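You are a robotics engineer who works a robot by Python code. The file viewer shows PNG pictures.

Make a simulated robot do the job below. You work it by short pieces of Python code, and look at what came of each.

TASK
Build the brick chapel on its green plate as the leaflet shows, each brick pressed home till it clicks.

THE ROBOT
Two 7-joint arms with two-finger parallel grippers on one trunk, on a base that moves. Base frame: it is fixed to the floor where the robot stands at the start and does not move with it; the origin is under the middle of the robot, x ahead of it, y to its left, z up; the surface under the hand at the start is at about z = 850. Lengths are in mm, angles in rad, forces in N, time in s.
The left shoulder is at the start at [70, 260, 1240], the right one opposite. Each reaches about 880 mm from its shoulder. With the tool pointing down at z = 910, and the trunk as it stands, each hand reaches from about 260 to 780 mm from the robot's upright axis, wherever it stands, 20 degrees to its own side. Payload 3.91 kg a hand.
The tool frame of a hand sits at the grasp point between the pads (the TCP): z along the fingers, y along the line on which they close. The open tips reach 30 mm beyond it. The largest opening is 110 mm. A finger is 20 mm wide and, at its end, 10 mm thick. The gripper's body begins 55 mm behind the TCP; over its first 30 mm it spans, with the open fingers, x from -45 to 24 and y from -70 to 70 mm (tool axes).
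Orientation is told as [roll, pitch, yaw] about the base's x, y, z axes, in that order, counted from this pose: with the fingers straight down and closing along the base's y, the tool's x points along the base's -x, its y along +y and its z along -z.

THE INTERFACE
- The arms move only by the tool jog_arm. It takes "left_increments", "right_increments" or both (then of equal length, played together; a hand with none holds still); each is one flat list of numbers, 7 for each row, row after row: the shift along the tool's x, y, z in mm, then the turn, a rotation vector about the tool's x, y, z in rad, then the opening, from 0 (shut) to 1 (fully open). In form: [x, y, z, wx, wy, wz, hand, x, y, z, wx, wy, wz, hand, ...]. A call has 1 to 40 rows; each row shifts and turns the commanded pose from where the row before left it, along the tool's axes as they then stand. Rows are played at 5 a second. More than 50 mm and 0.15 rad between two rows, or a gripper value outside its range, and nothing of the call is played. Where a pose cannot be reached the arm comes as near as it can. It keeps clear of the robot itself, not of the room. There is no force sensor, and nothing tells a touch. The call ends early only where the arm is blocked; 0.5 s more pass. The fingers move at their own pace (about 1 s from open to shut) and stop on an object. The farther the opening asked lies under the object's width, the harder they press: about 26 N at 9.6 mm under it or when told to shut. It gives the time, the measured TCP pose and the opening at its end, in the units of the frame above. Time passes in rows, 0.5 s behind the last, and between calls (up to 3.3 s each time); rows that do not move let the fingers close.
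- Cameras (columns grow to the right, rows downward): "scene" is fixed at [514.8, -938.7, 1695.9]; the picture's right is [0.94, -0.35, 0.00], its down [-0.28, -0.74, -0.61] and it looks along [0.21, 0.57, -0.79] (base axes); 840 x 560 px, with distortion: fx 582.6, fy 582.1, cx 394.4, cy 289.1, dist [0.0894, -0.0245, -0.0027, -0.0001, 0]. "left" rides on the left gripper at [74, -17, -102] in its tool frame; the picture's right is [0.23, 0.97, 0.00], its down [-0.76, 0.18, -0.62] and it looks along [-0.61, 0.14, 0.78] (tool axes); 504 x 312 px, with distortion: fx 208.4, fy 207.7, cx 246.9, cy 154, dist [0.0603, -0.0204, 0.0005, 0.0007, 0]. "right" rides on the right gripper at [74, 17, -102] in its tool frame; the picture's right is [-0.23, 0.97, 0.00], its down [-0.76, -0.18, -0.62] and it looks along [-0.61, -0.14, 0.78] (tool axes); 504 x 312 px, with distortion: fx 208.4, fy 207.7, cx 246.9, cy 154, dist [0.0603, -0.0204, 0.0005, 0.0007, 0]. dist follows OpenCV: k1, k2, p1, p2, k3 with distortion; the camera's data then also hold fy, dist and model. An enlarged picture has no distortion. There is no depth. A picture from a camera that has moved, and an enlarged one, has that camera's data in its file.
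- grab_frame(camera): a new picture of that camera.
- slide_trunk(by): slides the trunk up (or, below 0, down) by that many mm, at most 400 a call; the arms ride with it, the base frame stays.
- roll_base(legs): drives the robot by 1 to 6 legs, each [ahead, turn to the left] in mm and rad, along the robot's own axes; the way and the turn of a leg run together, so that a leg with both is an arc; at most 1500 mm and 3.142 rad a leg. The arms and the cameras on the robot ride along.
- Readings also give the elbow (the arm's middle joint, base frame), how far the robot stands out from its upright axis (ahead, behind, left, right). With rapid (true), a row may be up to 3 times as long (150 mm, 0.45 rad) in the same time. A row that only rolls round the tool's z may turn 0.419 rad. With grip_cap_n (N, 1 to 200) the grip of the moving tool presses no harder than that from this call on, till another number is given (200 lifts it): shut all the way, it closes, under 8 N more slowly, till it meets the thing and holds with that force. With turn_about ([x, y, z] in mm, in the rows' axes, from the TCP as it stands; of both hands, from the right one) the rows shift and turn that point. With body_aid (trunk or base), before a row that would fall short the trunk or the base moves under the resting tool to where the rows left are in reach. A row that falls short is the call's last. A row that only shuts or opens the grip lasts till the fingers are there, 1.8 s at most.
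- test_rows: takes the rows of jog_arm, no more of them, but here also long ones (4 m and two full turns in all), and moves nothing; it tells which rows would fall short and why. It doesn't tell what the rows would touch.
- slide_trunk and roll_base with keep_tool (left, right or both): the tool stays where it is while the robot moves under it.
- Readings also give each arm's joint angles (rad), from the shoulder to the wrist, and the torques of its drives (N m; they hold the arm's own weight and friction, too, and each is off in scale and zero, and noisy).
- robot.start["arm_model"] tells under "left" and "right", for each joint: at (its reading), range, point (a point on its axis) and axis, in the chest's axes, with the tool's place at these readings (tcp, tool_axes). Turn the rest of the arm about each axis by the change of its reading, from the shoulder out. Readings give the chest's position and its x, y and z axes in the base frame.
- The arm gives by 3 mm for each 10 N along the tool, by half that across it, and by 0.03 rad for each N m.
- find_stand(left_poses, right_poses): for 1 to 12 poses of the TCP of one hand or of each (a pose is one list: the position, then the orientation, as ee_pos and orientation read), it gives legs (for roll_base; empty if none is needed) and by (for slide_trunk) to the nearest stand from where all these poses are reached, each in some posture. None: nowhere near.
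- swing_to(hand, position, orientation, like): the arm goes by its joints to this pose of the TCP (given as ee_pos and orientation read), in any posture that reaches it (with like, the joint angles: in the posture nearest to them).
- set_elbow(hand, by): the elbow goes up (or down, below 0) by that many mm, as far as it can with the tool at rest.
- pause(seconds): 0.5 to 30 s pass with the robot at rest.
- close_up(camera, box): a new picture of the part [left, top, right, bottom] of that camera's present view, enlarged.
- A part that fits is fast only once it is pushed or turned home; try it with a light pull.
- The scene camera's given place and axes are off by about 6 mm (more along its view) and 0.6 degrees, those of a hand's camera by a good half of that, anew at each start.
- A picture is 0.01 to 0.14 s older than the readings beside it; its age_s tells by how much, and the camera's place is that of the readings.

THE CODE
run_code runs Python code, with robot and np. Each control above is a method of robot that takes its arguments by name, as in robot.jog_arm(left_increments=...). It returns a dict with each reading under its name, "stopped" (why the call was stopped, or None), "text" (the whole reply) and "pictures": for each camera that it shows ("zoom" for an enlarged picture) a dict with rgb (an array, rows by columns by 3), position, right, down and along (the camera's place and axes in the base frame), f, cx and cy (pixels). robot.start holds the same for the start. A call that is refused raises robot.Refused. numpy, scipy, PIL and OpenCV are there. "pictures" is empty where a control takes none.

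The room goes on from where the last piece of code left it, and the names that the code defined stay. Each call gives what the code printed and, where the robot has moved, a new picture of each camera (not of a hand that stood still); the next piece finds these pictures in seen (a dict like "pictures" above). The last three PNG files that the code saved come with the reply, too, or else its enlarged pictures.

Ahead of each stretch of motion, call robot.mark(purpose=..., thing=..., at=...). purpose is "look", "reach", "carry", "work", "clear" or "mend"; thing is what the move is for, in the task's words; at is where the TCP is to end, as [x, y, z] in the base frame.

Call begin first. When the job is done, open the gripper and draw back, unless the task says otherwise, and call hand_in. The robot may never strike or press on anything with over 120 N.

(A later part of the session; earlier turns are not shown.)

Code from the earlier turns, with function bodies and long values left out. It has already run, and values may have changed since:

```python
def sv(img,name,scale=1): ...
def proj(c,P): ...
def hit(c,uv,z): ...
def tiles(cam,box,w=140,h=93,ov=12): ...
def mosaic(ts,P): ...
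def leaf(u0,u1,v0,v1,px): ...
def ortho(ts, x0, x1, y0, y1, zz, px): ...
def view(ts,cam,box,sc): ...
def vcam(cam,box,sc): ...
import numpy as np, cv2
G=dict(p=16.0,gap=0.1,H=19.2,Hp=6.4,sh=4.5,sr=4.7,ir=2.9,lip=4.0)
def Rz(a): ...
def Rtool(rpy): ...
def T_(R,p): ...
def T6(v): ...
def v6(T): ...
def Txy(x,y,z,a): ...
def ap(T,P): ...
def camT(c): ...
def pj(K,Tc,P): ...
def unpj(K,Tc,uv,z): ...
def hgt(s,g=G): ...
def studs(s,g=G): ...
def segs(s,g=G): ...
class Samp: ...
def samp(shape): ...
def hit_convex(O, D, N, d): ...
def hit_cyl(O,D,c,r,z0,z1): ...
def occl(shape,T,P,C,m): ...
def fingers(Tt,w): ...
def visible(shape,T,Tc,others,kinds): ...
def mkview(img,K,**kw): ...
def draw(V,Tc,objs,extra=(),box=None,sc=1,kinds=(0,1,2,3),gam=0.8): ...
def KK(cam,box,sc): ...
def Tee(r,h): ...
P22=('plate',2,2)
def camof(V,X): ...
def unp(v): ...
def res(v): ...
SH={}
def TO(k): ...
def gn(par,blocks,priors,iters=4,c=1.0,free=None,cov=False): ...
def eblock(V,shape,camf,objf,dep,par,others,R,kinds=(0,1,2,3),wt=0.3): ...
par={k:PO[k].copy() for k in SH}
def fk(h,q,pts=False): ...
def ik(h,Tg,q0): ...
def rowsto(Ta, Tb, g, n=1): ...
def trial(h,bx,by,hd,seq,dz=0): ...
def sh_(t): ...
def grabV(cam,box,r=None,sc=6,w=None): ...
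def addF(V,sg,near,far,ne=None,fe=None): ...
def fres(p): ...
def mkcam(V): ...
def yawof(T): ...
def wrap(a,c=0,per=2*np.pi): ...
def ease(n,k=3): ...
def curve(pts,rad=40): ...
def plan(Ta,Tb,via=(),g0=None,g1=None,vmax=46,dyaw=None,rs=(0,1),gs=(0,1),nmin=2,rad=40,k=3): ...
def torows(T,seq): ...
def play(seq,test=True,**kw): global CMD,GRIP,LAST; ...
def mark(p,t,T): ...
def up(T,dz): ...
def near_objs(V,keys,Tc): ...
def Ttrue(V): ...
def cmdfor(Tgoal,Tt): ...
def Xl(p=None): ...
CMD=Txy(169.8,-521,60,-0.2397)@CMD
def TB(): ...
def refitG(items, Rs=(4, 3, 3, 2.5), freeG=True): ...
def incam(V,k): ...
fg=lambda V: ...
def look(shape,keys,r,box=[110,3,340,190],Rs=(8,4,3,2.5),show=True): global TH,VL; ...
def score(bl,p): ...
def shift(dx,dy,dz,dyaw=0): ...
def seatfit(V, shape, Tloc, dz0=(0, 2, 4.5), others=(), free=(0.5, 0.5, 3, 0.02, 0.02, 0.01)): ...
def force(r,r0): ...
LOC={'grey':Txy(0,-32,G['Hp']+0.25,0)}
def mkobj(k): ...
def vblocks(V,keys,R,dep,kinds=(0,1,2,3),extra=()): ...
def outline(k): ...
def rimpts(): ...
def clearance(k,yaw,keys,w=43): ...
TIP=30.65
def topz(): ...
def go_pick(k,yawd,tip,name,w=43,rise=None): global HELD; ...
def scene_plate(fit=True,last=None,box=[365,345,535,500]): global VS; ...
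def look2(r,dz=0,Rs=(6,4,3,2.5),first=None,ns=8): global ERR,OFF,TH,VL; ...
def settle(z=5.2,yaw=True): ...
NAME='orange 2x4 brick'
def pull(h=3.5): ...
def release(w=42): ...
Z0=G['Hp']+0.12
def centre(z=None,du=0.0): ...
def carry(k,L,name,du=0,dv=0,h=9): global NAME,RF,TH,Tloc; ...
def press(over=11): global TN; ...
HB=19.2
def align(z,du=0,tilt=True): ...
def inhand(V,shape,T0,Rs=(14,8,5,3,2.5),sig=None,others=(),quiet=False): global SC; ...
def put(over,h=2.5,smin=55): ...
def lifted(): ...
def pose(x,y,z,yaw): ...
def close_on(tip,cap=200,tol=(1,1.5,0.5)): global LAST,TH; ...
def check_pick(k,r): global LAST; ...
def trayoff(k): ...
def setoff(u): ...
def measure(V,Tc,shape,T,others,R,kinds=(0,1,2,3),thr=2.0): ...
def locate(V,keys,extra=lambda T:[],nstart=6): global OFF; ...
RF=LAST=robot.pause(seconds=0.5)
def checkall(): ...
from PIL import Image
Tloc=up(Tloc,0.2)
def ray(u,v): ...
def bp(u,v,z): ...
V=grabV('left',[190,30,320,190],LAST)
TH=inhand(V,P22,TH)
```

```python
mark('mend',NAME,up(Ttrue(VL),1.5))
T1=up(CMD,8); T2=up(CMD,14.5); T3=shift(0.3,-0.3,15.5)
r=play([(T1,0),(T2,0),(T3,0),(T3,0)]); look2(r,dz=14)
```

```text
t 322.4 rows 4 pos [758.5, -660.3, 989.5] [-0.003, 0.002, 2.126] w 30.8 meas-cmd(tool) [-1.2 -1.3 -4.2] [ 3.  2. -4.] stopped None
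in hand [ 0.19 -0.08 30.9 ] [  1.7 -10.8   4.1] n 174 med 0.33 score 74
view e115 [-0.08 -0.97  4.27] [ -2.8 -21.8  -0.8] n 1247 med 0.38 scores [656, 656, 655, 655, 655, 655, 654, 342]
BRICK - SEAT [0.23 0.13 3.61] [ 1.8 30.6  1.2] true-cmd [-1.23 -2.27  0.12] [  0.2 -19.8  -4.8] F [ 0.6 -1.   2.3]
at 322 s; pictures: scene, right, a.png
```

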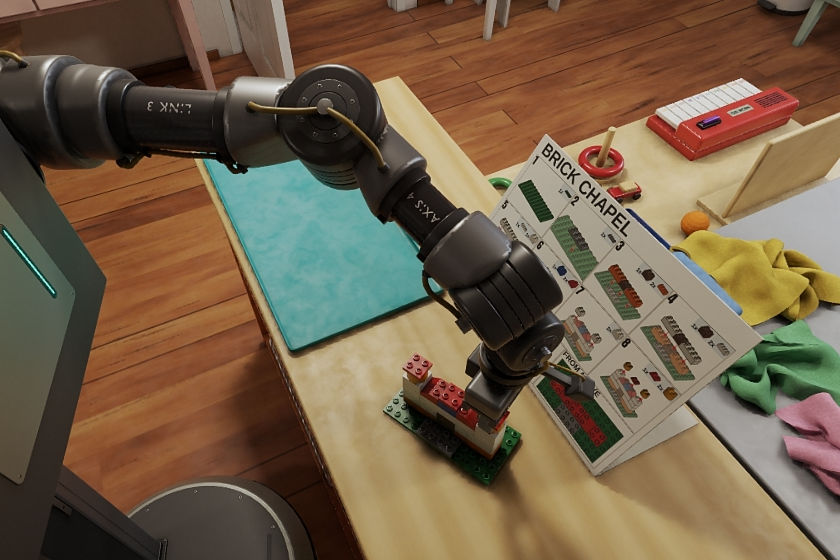

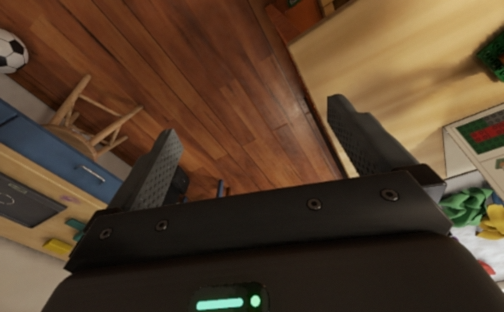

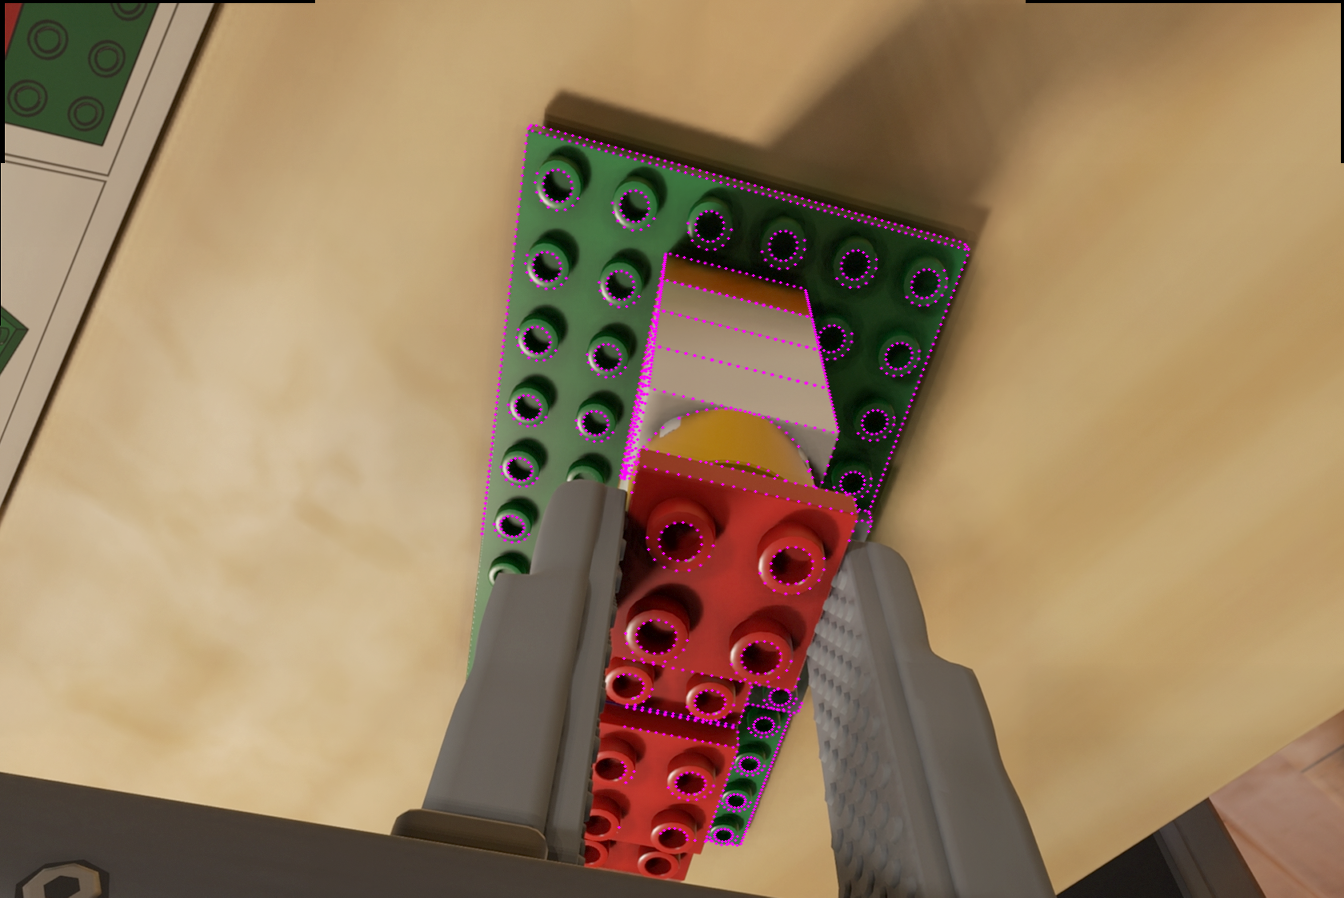

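```python
T1=CMD.copy(); TN=up(T1,-6.2)
mark('work',NAME,up(Ttrue(VL),-7.0))
r=play([(up(T1,-d),0) for d in (2.5,5,8.5,12.5,16.2,16.2)])
OFF=T6(np.r_[-2.2,-2.2,-2.8,0,0.005,-0.0045])
look2(r,dz=-10,Rs=(12,8,5,3,2.5),ns=10)
z=robot.close_up(camera='scene',box=[455,390,535,490]); im=z['pictures']['zoom']['rgb']; Image.fromarray((255*(im/255.)**0.7).astype('uint8')).save('l2.png')
```

```text
t 323.7 rows 6 pos [758.3, -660.5, 983.3] [-0.005, 0.008, 2.125] w 30.8 meas-cmd(tool) [ -1.1  -1.  -14.2] [ 5.  8. -3.] stopped None
in hand [ 0.2  -0.07 30.8 ] [  1.7 -12.    4.1] n 172 med 0.33 score 69
view e116 [-1.01 -1.2   1.14] [-2.8  0.5 -1.7] n 1164 med 0.33 scores [620, 620, 620, 619, 618, 618, 405, 264, 211, 171]
BRICK - SEAT [0.25 0.13 0.64] [3.9 3.6 1.2] true-cmd [ -2.09  -2.22 -13.  ] [ 2.2  8.5 -4.7] F [ -2.2   0.  -18.9]
at 324 s; pictures: scene, left, a.png, l2.png
```

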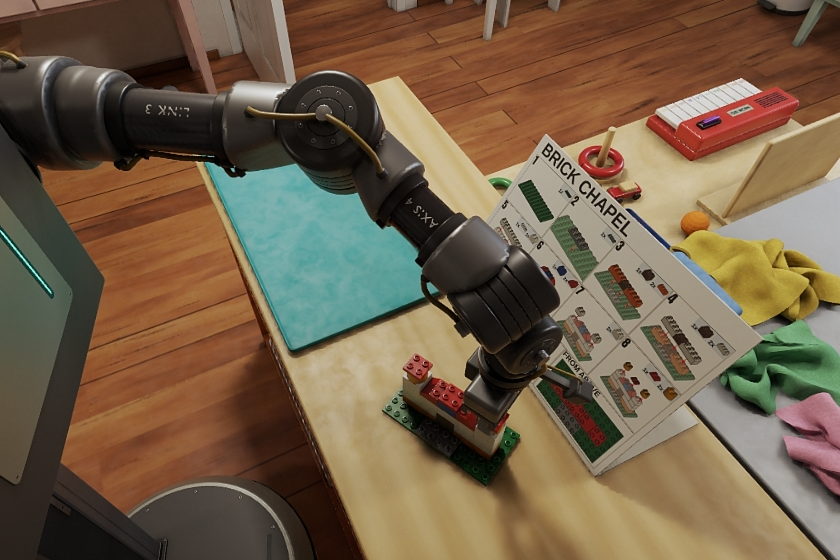

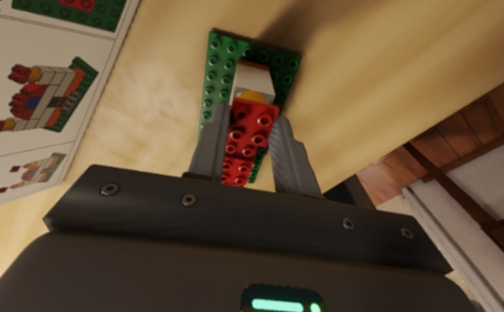

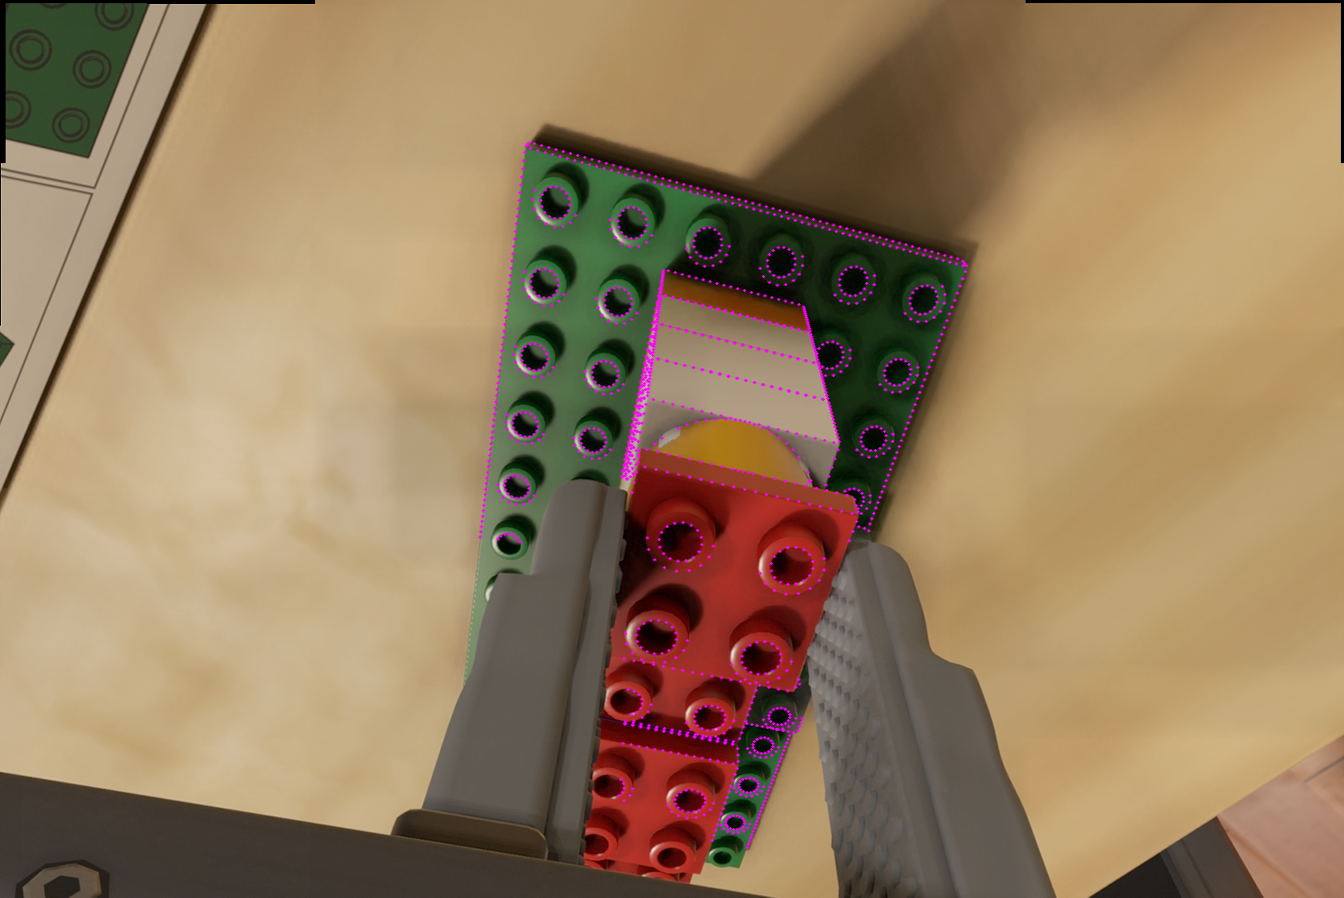

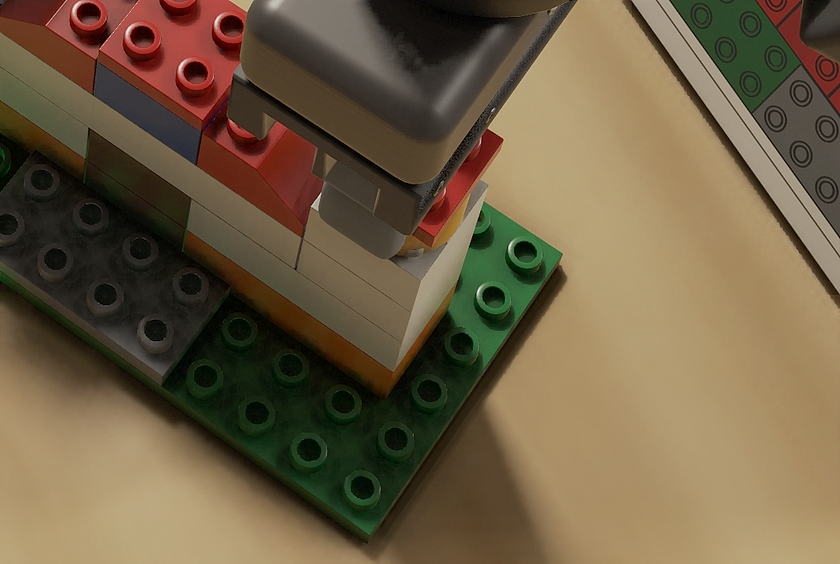

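```python
print(G)
T1=CMD.copy()
r=play([(up(T1,-d),0) for d in (2,4,4)])
look2(r,dz=-4,Rs=(8,5,3,2.5),ns=8)
```

```text
{'p': np.float64(15.99999303175738), 'gap': np.float64(0.26033340324427534), 'H': np.float64(19.110632105433346), 'Hp': np.float64(5.920720844044141), 'sh': np.float64(4.500591280075155), 'sr': np.float64(4.574625682472615), 'ir': np.float64(2.951604775463319), 'lip': np.float64(7.086784777869835), 'idz': np.float64(0.31729055352584096), 'odz': np.float64(0.34489463823113103)}
t 324.3 rows 3 pos [758.3, -660.5, 983.1] [-0.007, 0.009, 2.127] w 30.9 meas-cmd(tool) [ -1.1  -1.  -18. ] [ 7.  9. -5.] stopped None
in hand [ 0.21 -0.1  30.63] [  1.2 -16.6   4.2] n 174 med 0.36 score 69
view e117 [-1.06 -1.16  1.15] [-2.8  2.7  0.1] n 1153 med 0.33 scores [614, 613, 613, 613, 613, 612, 336, 335]
BRICK - SEAT [0.29 0.18 0.6 ] [5.4 5.  1.3] true-cmd [ -2.15  -2.18 -16.8 ] [ 4.2 11.6 -4.9] F [  0.   -0.7 -26.1]
at 324 s; pictures: scene, a.png
```

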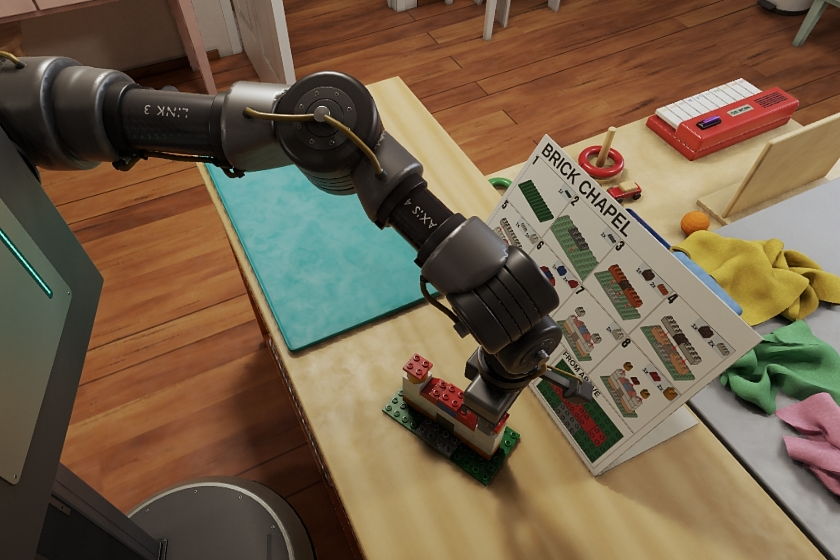

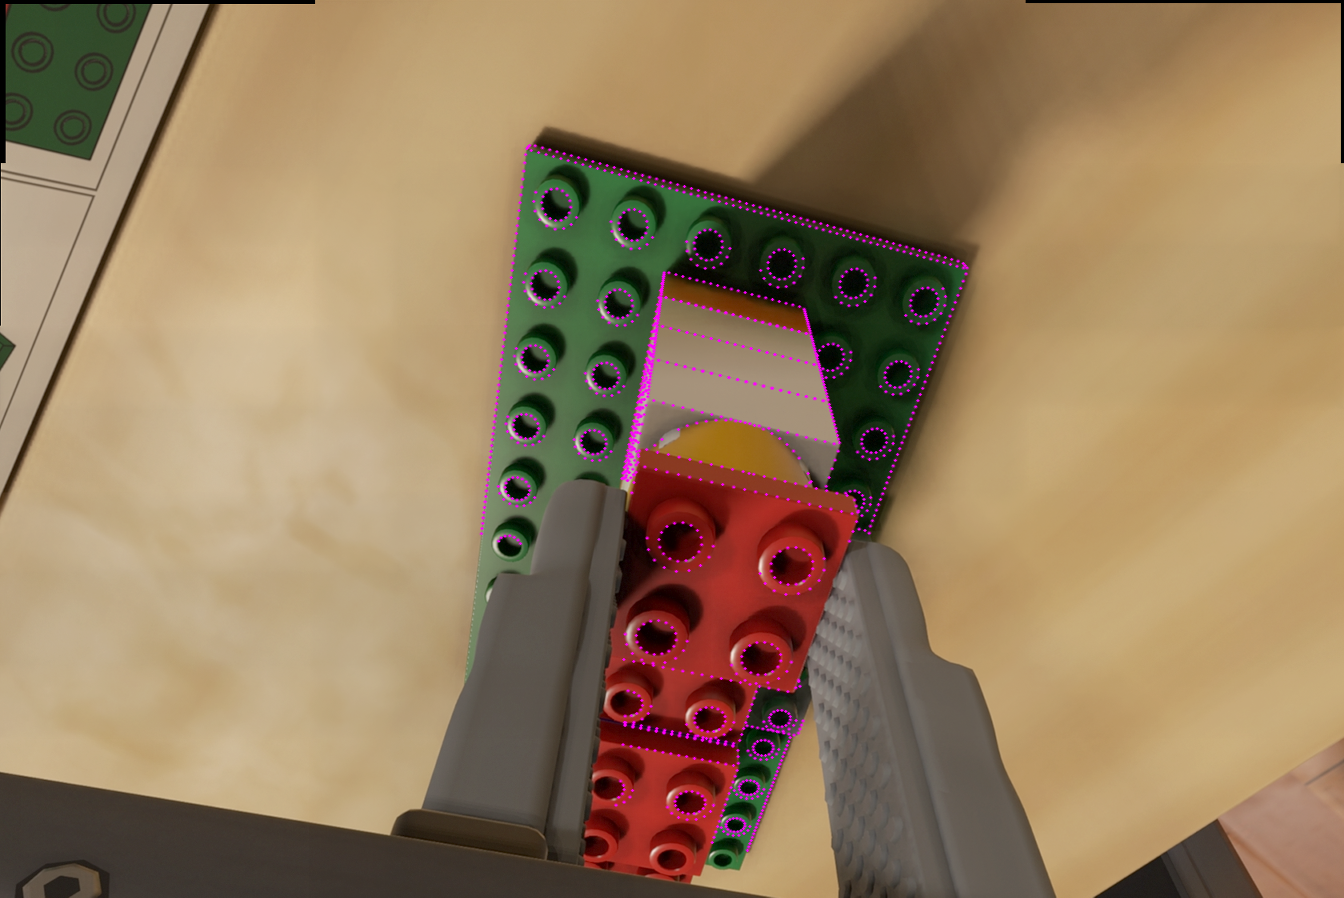

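```python
keys=['base']+list(LOC)
held=[(SH['rp1'],Ttrue(VL)@TH)]
print({k:LOC[k][:3,3].round(1).tolist() for k in LOC})
for k in LOC:
    if LOC[k][0,3]>20 or k=='rp3':
        print(k,end=' ')
        try: seatfit(VL,SH[k],LOC[k],dz0=(0,),others=[(SH[j],mkobj(j)(par)) for j in keys if j!=k]+held,free=(0.1,0.1,3,.002,.005,.003))
        except Exception as e: print(e)
print('rp1',end=' '); seatfit(VL,SH['rp1'],Tloc,dz0=(0,0.6),others=[],free=(0.3,0.3,3,.002,.005,.003))
z=robot.close_up(camera='left',box=[215,55,299,107]); im=z['pictures']['zoom']['rgb']; Image.fromarray(im).save('l1.png')
z=robot.close_up(camera='scene',box=[478,400,522,440]); im=z['pictures']['zoom']['rgb']; Image.fromarray((255*(im/255.)**0.6).astype('uint8')).save('l2.png')
```

```text
{'grey': [0.0, -32.0, 6.2], 'or1': [-48.0, 0.0, 6.0], 'br2': [0.0, 0.0, 6.0], 'or2': [48.0, 0.0, 6.0], 'w24b': [-48.0, 0.0, 25.2], 'br1': [0.0, 0.0, 25.2], 'w24a': [48.0, 0.0, 25.2], 'w22d': [-64.0, 0.0, 44.4], 'w26': [0.0, 0.0, 44.4], 'w22c': [64.0, 0.0, 44.4], 'slA': [-32.0, 0.0, 63.6], 'blue': [0.0, 0.0, 63.6], 'slB': [32.0, 0.0, 63.6], 'w22b': [-64.0, 0.0, 63.6], 'w22a': [64.0, 0.0, 63.6], 'rp3': [0.0, 0.0, 83.0], 'y2': [-64.0, 0.0, 82.8], 'y1': [64.0, 0.0, 82.8], 'rp2': [-64.0, 0.0, 102.2]}
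or2 piece - seat [-0.    0.    0.04] [0.1 0.3 0.6] score 36 sd z 0.55
w24a piece - seat [-0.    0.01 -0.08] [-0.  -0.4  0.3] score 19 sd z 0.54
w22c piece - seat [-0.01  0.01  0.3 ] [-0.1 -0.3  0.1] score 18 sd z 0.51
slB piece - seat [ 0.01 -0.02 -0.08] [-0.   0.2  0.3] score 61 sd z 0.15
w22a piece - seat [-0.01  0.01 -0.06] [0.1 0.3 0.9] score 65 sd z 0.36
rp3 piece - seat [ 0.01 -0.02  0.04] [-0.2  0.2 -0.2] score 84 sd z 0.16
y1 piece - seat [-0.    0.    0.08] [-0.   0.9  0. ] score 11 sd z 0.35
rp1 piece - seat [0.27 0.15 0.55] [0.1 3.5 1.9] score 123 sd z 0.22
at 324 s; pictures: l1.png, l2.png
```

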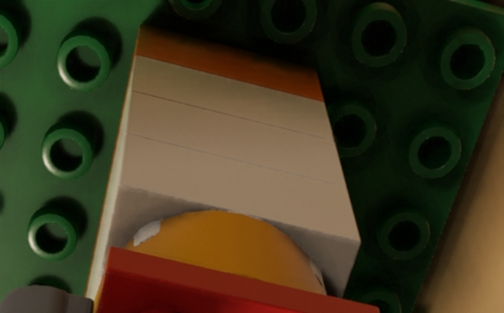

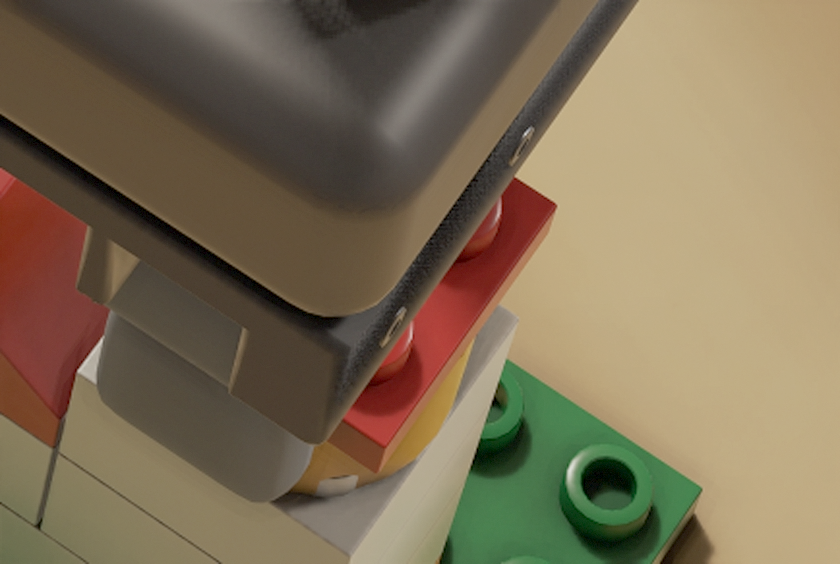

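```python
pull(2.4); lifted()
```

```text
t 325.4 rows 3 pos [758.5, -661.3, 984.3] [-0.004, 0.005, 2.126] w 30.8 meas-cmd(tool) [-0.3 -0.8 -2.8] [ 4.  5. -4.] stopped None
hand rose by (reading) 1.2
in hand [ 0.19 -0.09 30.67] [  1.2 -17.2   4.3] n 174 med 0.34 score 70
view e118 [-1.26 -1.38  2.25] [-0.3 -5.1 -0.6] n 1153 med 0.42 scores [602, 601, 600, 600, 599, 597, 596, 595]
BRICK - SEAT [0.5  0.13 0.66] [ 4.9 17.3  0.8] true-cmd [-1.56 -2.15 -0.5 ] [ 3.7 -0.1 -4.6] F [ 0.2 -0.2  2.3]
plate lifted by 2.6 [-0.674 -1.224  0.003]
at 325 s; pictures: scene, right, a.png
```

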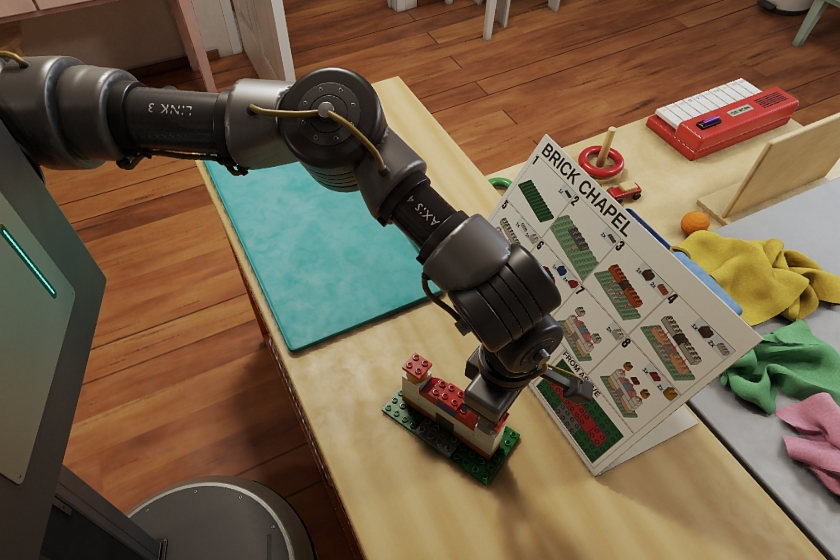

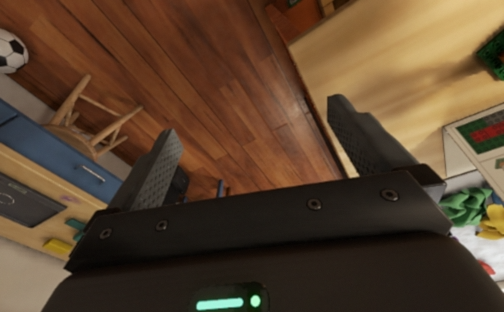

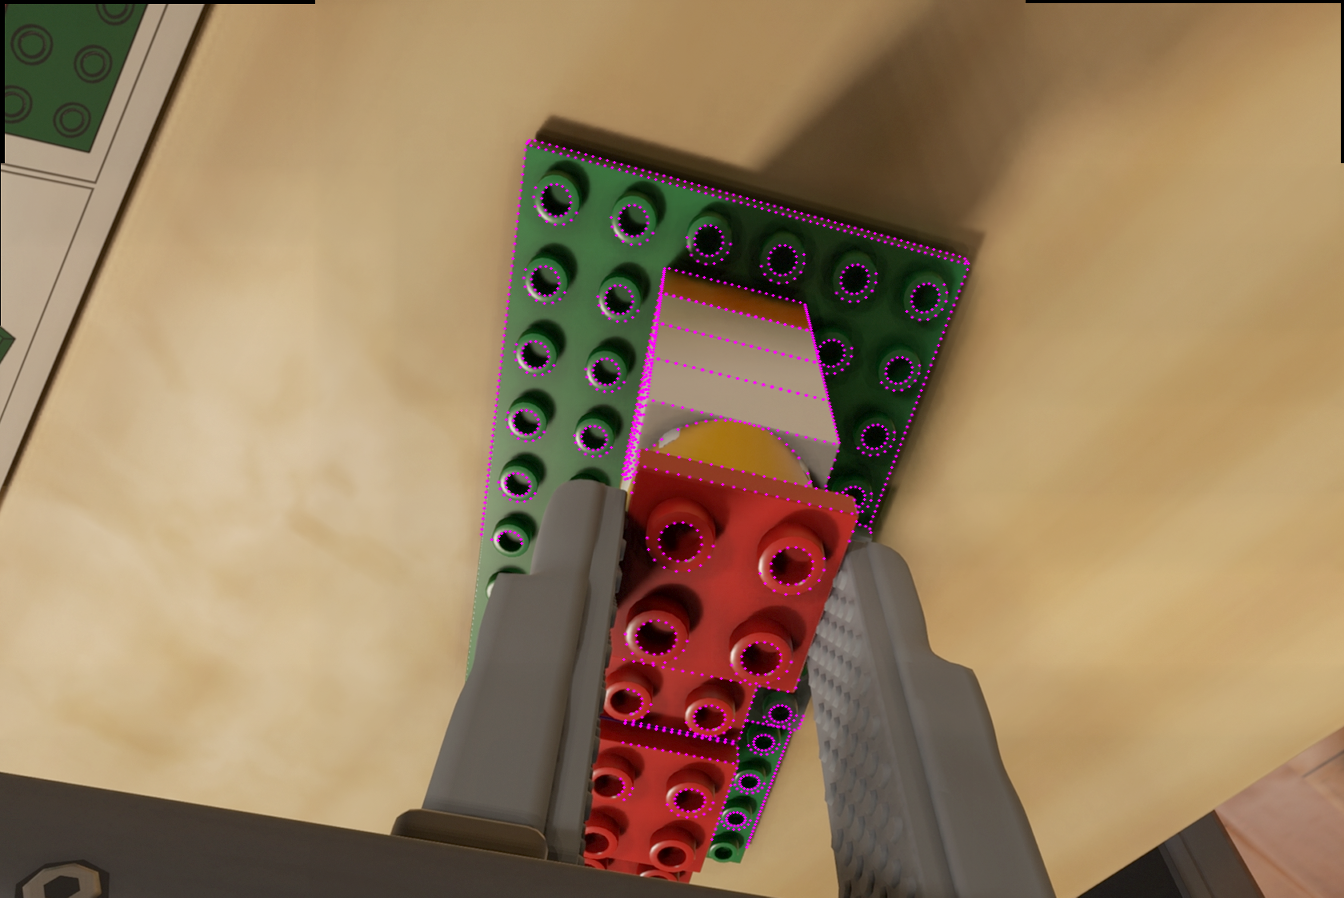

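```python
mark('work',NAME,up(Ttrue(VL),-1.3))
r=play([(up(TN,-d),0) for d in (0.5,4.5,9,9)])
OFF=T6(np.r_[-2.1,-2.2,-2.8,0.002,0.008,-0.0047]); look2(r,dz=-9,Rs=(8,5,3,2.5),ns=8)
assert ERR[2]<0.8 and abs(ERR[4])<0.012
Tloc=up(Tloc,0.2); LOC[HELD]=Tloc.copy()
Tend=pose(670,-440,1090,yawof(CMD))
mark('clear',NAME,Tend)
play([(up(TN,-4),0),(up(TN,-0.3),0),(up(TN,-0.3),48)])
seq=plan(CMD,Tend,[np.r_[CMD[:2,3],1075]],48,100,gs=(0.15,0.7),k=4,rad=40)
r=play(seq); HELD=None
scene_plate(box=[365,325,535,500]); checkall()
```

```text
t 326.4 rows 4 pos [758.1, -661.3, 983.2] [-0.007, 0.005, 2.125] w 30.8 meas-cmd(tool) [ -0.5  -0.4 -13.1] [ 7.  5. -3.] stopped None
in hand [ 0.2  -0.1  30.66] [  1.1 -17.1   4.1] n 174 med 0.36 score 69
view e119 [-1.59 -1.76  1.29] [-3.9  4.8 -1.8] n 1158 med 0.33 scores [617, 617, 616, 616, 616, 616, 616, 415]
BRICK - SEAT [0.27 0.15 0.54] [4.1 7.4 1.2] true-cmd [ -2.1   -2.19 -11.76] [ 3.1  9.8 -4.8] F [  0.   -0.1 -16.8]
t 327.2 rows 3 pos [758.8, -659.9, 982.7] [-0.001, 0.001, 2.126] w 47.9 meas-cmd(tool) [-1.3 -1.8 -3.9] [ 1.  1. -4.] stopped None
t 329.9 rows 11 pos [670.0, -437.7, 1094.6] [-0.002, -0.003, 2.122] w 100.2 meas-cmd(tool) [-2.  -1.2 -4.6] [ 2. -3. -8.] stopped None
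plate [ 725.263 -605.303   -1.02 ] moved [-0.167 -0.648  0.   ] med 0.44
grey piece - seat [-0.04 -0.04  0.03] [-0.1  1.1  1. ] score 141 sd z 0.26
or1 piece - seat [-0.04 -0.03  0.17] [ 0.1 -1.8  0.1] score 64 sd z 0.31
br2 piece - seat [0.04 0.02 0.39] [-0.1  1.2  0.6] score 17 sd z 0.54
or2 piece - seat [0.04 0.01 0.17] [-0.1  1.1  0.5] score 83 sd z 0.31
w24b piece - seat [-0.05 -0.03  0.42] [-0.3 -1.1 -0.2] score 69 sd z 0.3
br1 piece - seat [0.02 0.01 0.01] [0.  0.6 0.9] score 26 sd z 0.35
w24a piece - seat [ 0.03 -0.    0.38] [-0.4 -0.4  0.5] score 95 sd z 0.29
w22d piece - seat [-0.05 -0.03  0.62] [-0.  -1.1 -1.1] score 47 sd z 0.33
w26 piece - seat [-0.03 -0.01 -0.23] [ 0.7 -1.  -0.2] score 99 sd z 0.27
w22c piece - seat [0.04 0.02 0.37] [-0.   0.8  0.5] score 64 sd z 0.32
slA piece - seat [ 0.09  0.06 -0.34] [-0.5  3.5  0.7] score 106 sd z 0.23
blue piece - seat [-0.05 -0.03  0.01] [-0.1 -1.  -0.8] score 49 sd z 0.32
slB piece - seat [ 0.03  0.01 -0.32] [-0.4  2.1 -0.1] score 97 sd z 0.26
w22b piece - seat [-0.04 -0.02  0.3 ] [ 0.1 -0.2 -0.8] score 67 sd z 0.29
w22a piece - seat [ 0.03  0.01 -0.13] [0.2 0.7 0.7] score 81 sd z 0.32
rp3 piece - seat [-0.06 -0.03  0.05] [-0.2 -0.1 -0.2] score 117 sd z 0.23
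y2 piece - seat [-0.02 -0.01  0.48] [ 0.  -0.1  0. ] score 9 sd z 0.47
y1 piece - seat [ 0.02  0.   -0.63] [-0.   0.9  0. ] score 6 sd z 0.49
rp2 piece - seat [0.04 0.03 0.59] [-0.3  0.9 -1.4] score 106 sd z 0.21
rp1 piece - seat [ 0.16  0.05 -0.13] [-0.5  2.8 -0.3] score 112 sd z 0.23
at 330 s; pictures: scene, left, a.png, b.png
```

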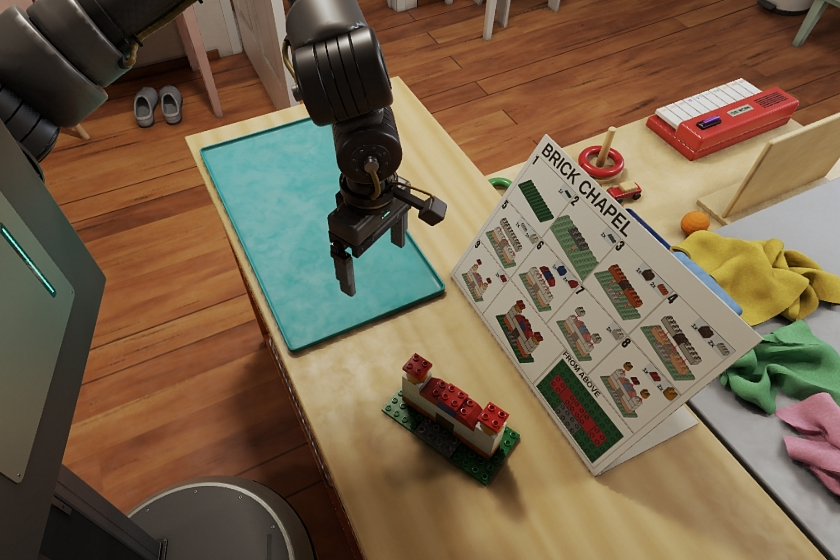

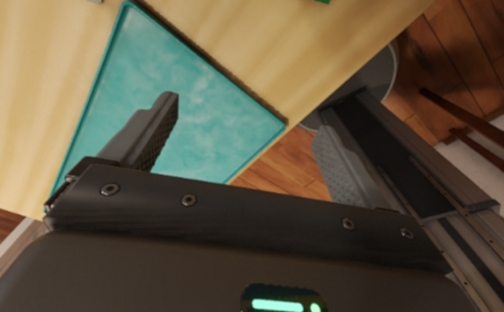

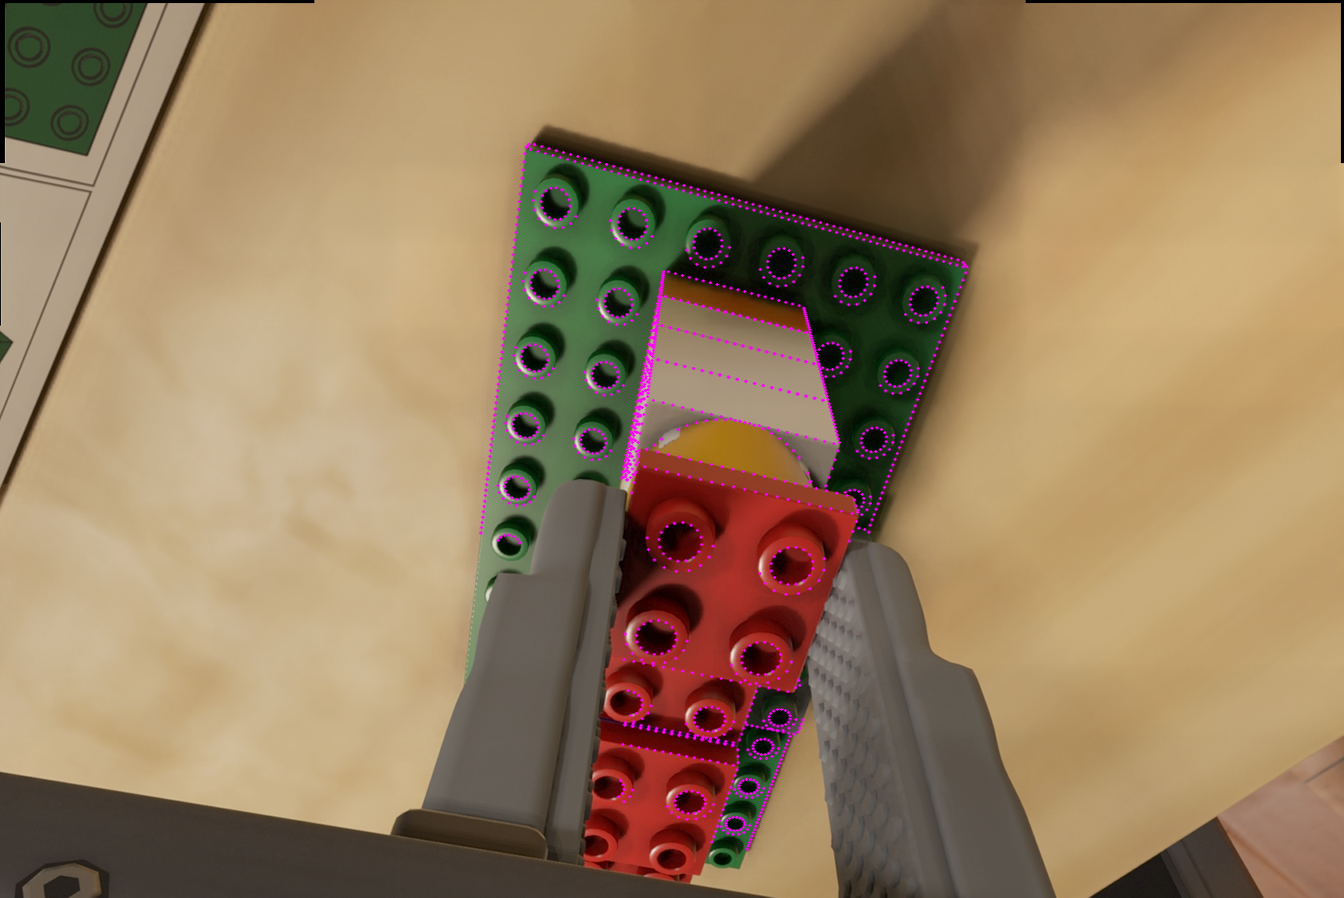

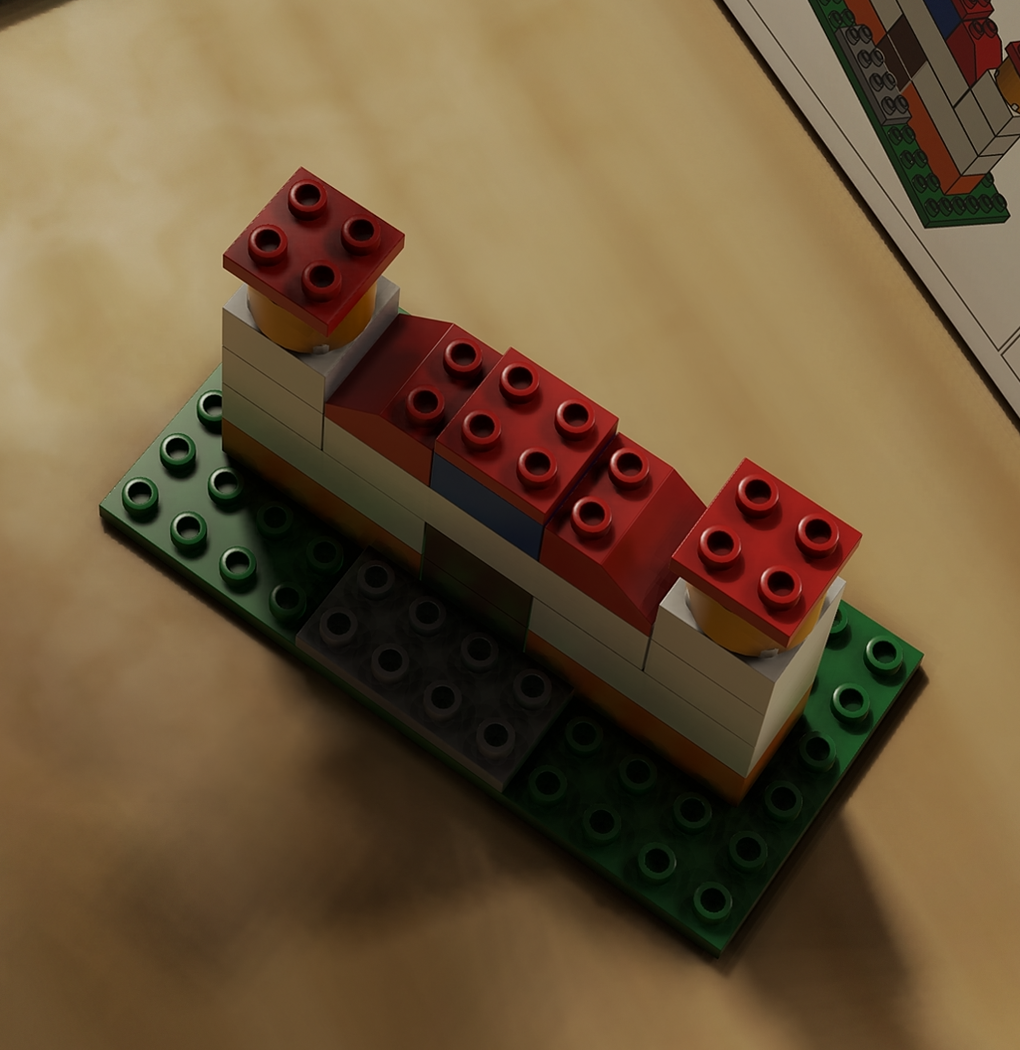

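```python
def zoom(box,g=0.6,cam='scene'):
    im=robot.close_up(camera=cam,box=box)['pictures']['zoom']['rgb']; return (255*(im/255.)**g).astype('uint8')
a=zoom([380,348,460,428]); b=zoom([455,398,527,488]); c=zoom([405,405,480,465],0.45); d=zoom([490,292,555,372],0.7)
Image.fromarray(np.vstack([a,b])).save('l1.png'); Image.fromarray(np.vstack([c,d])).save('l2.png')
```

```text
at 330 s; pictures: l1.png, l2.png
```

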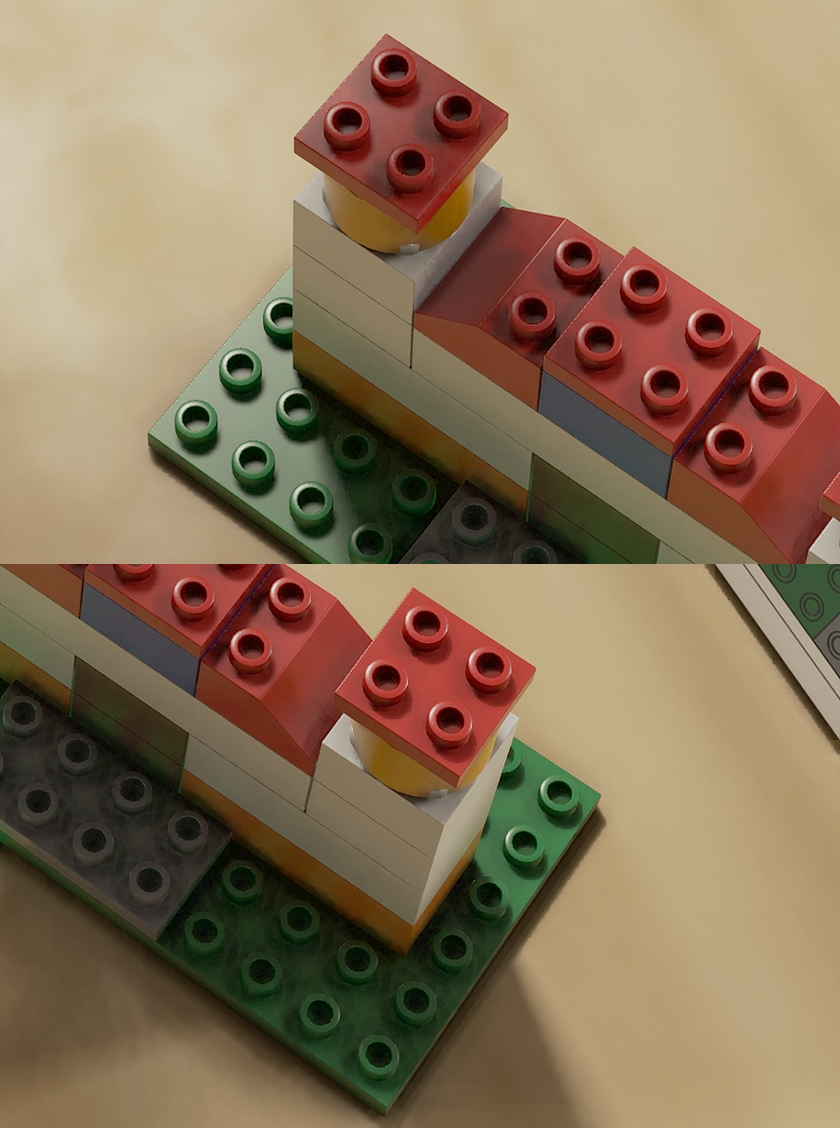

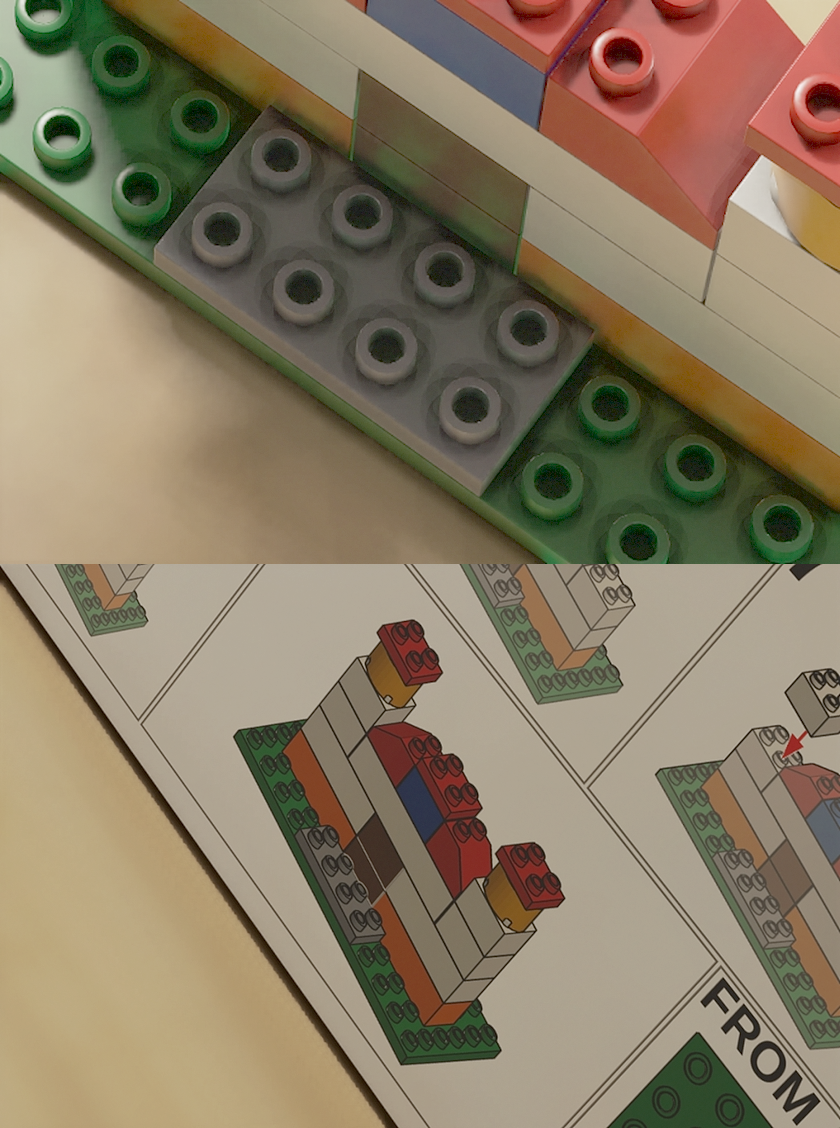

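Request:
hand_in()

```text
Handed in.
```

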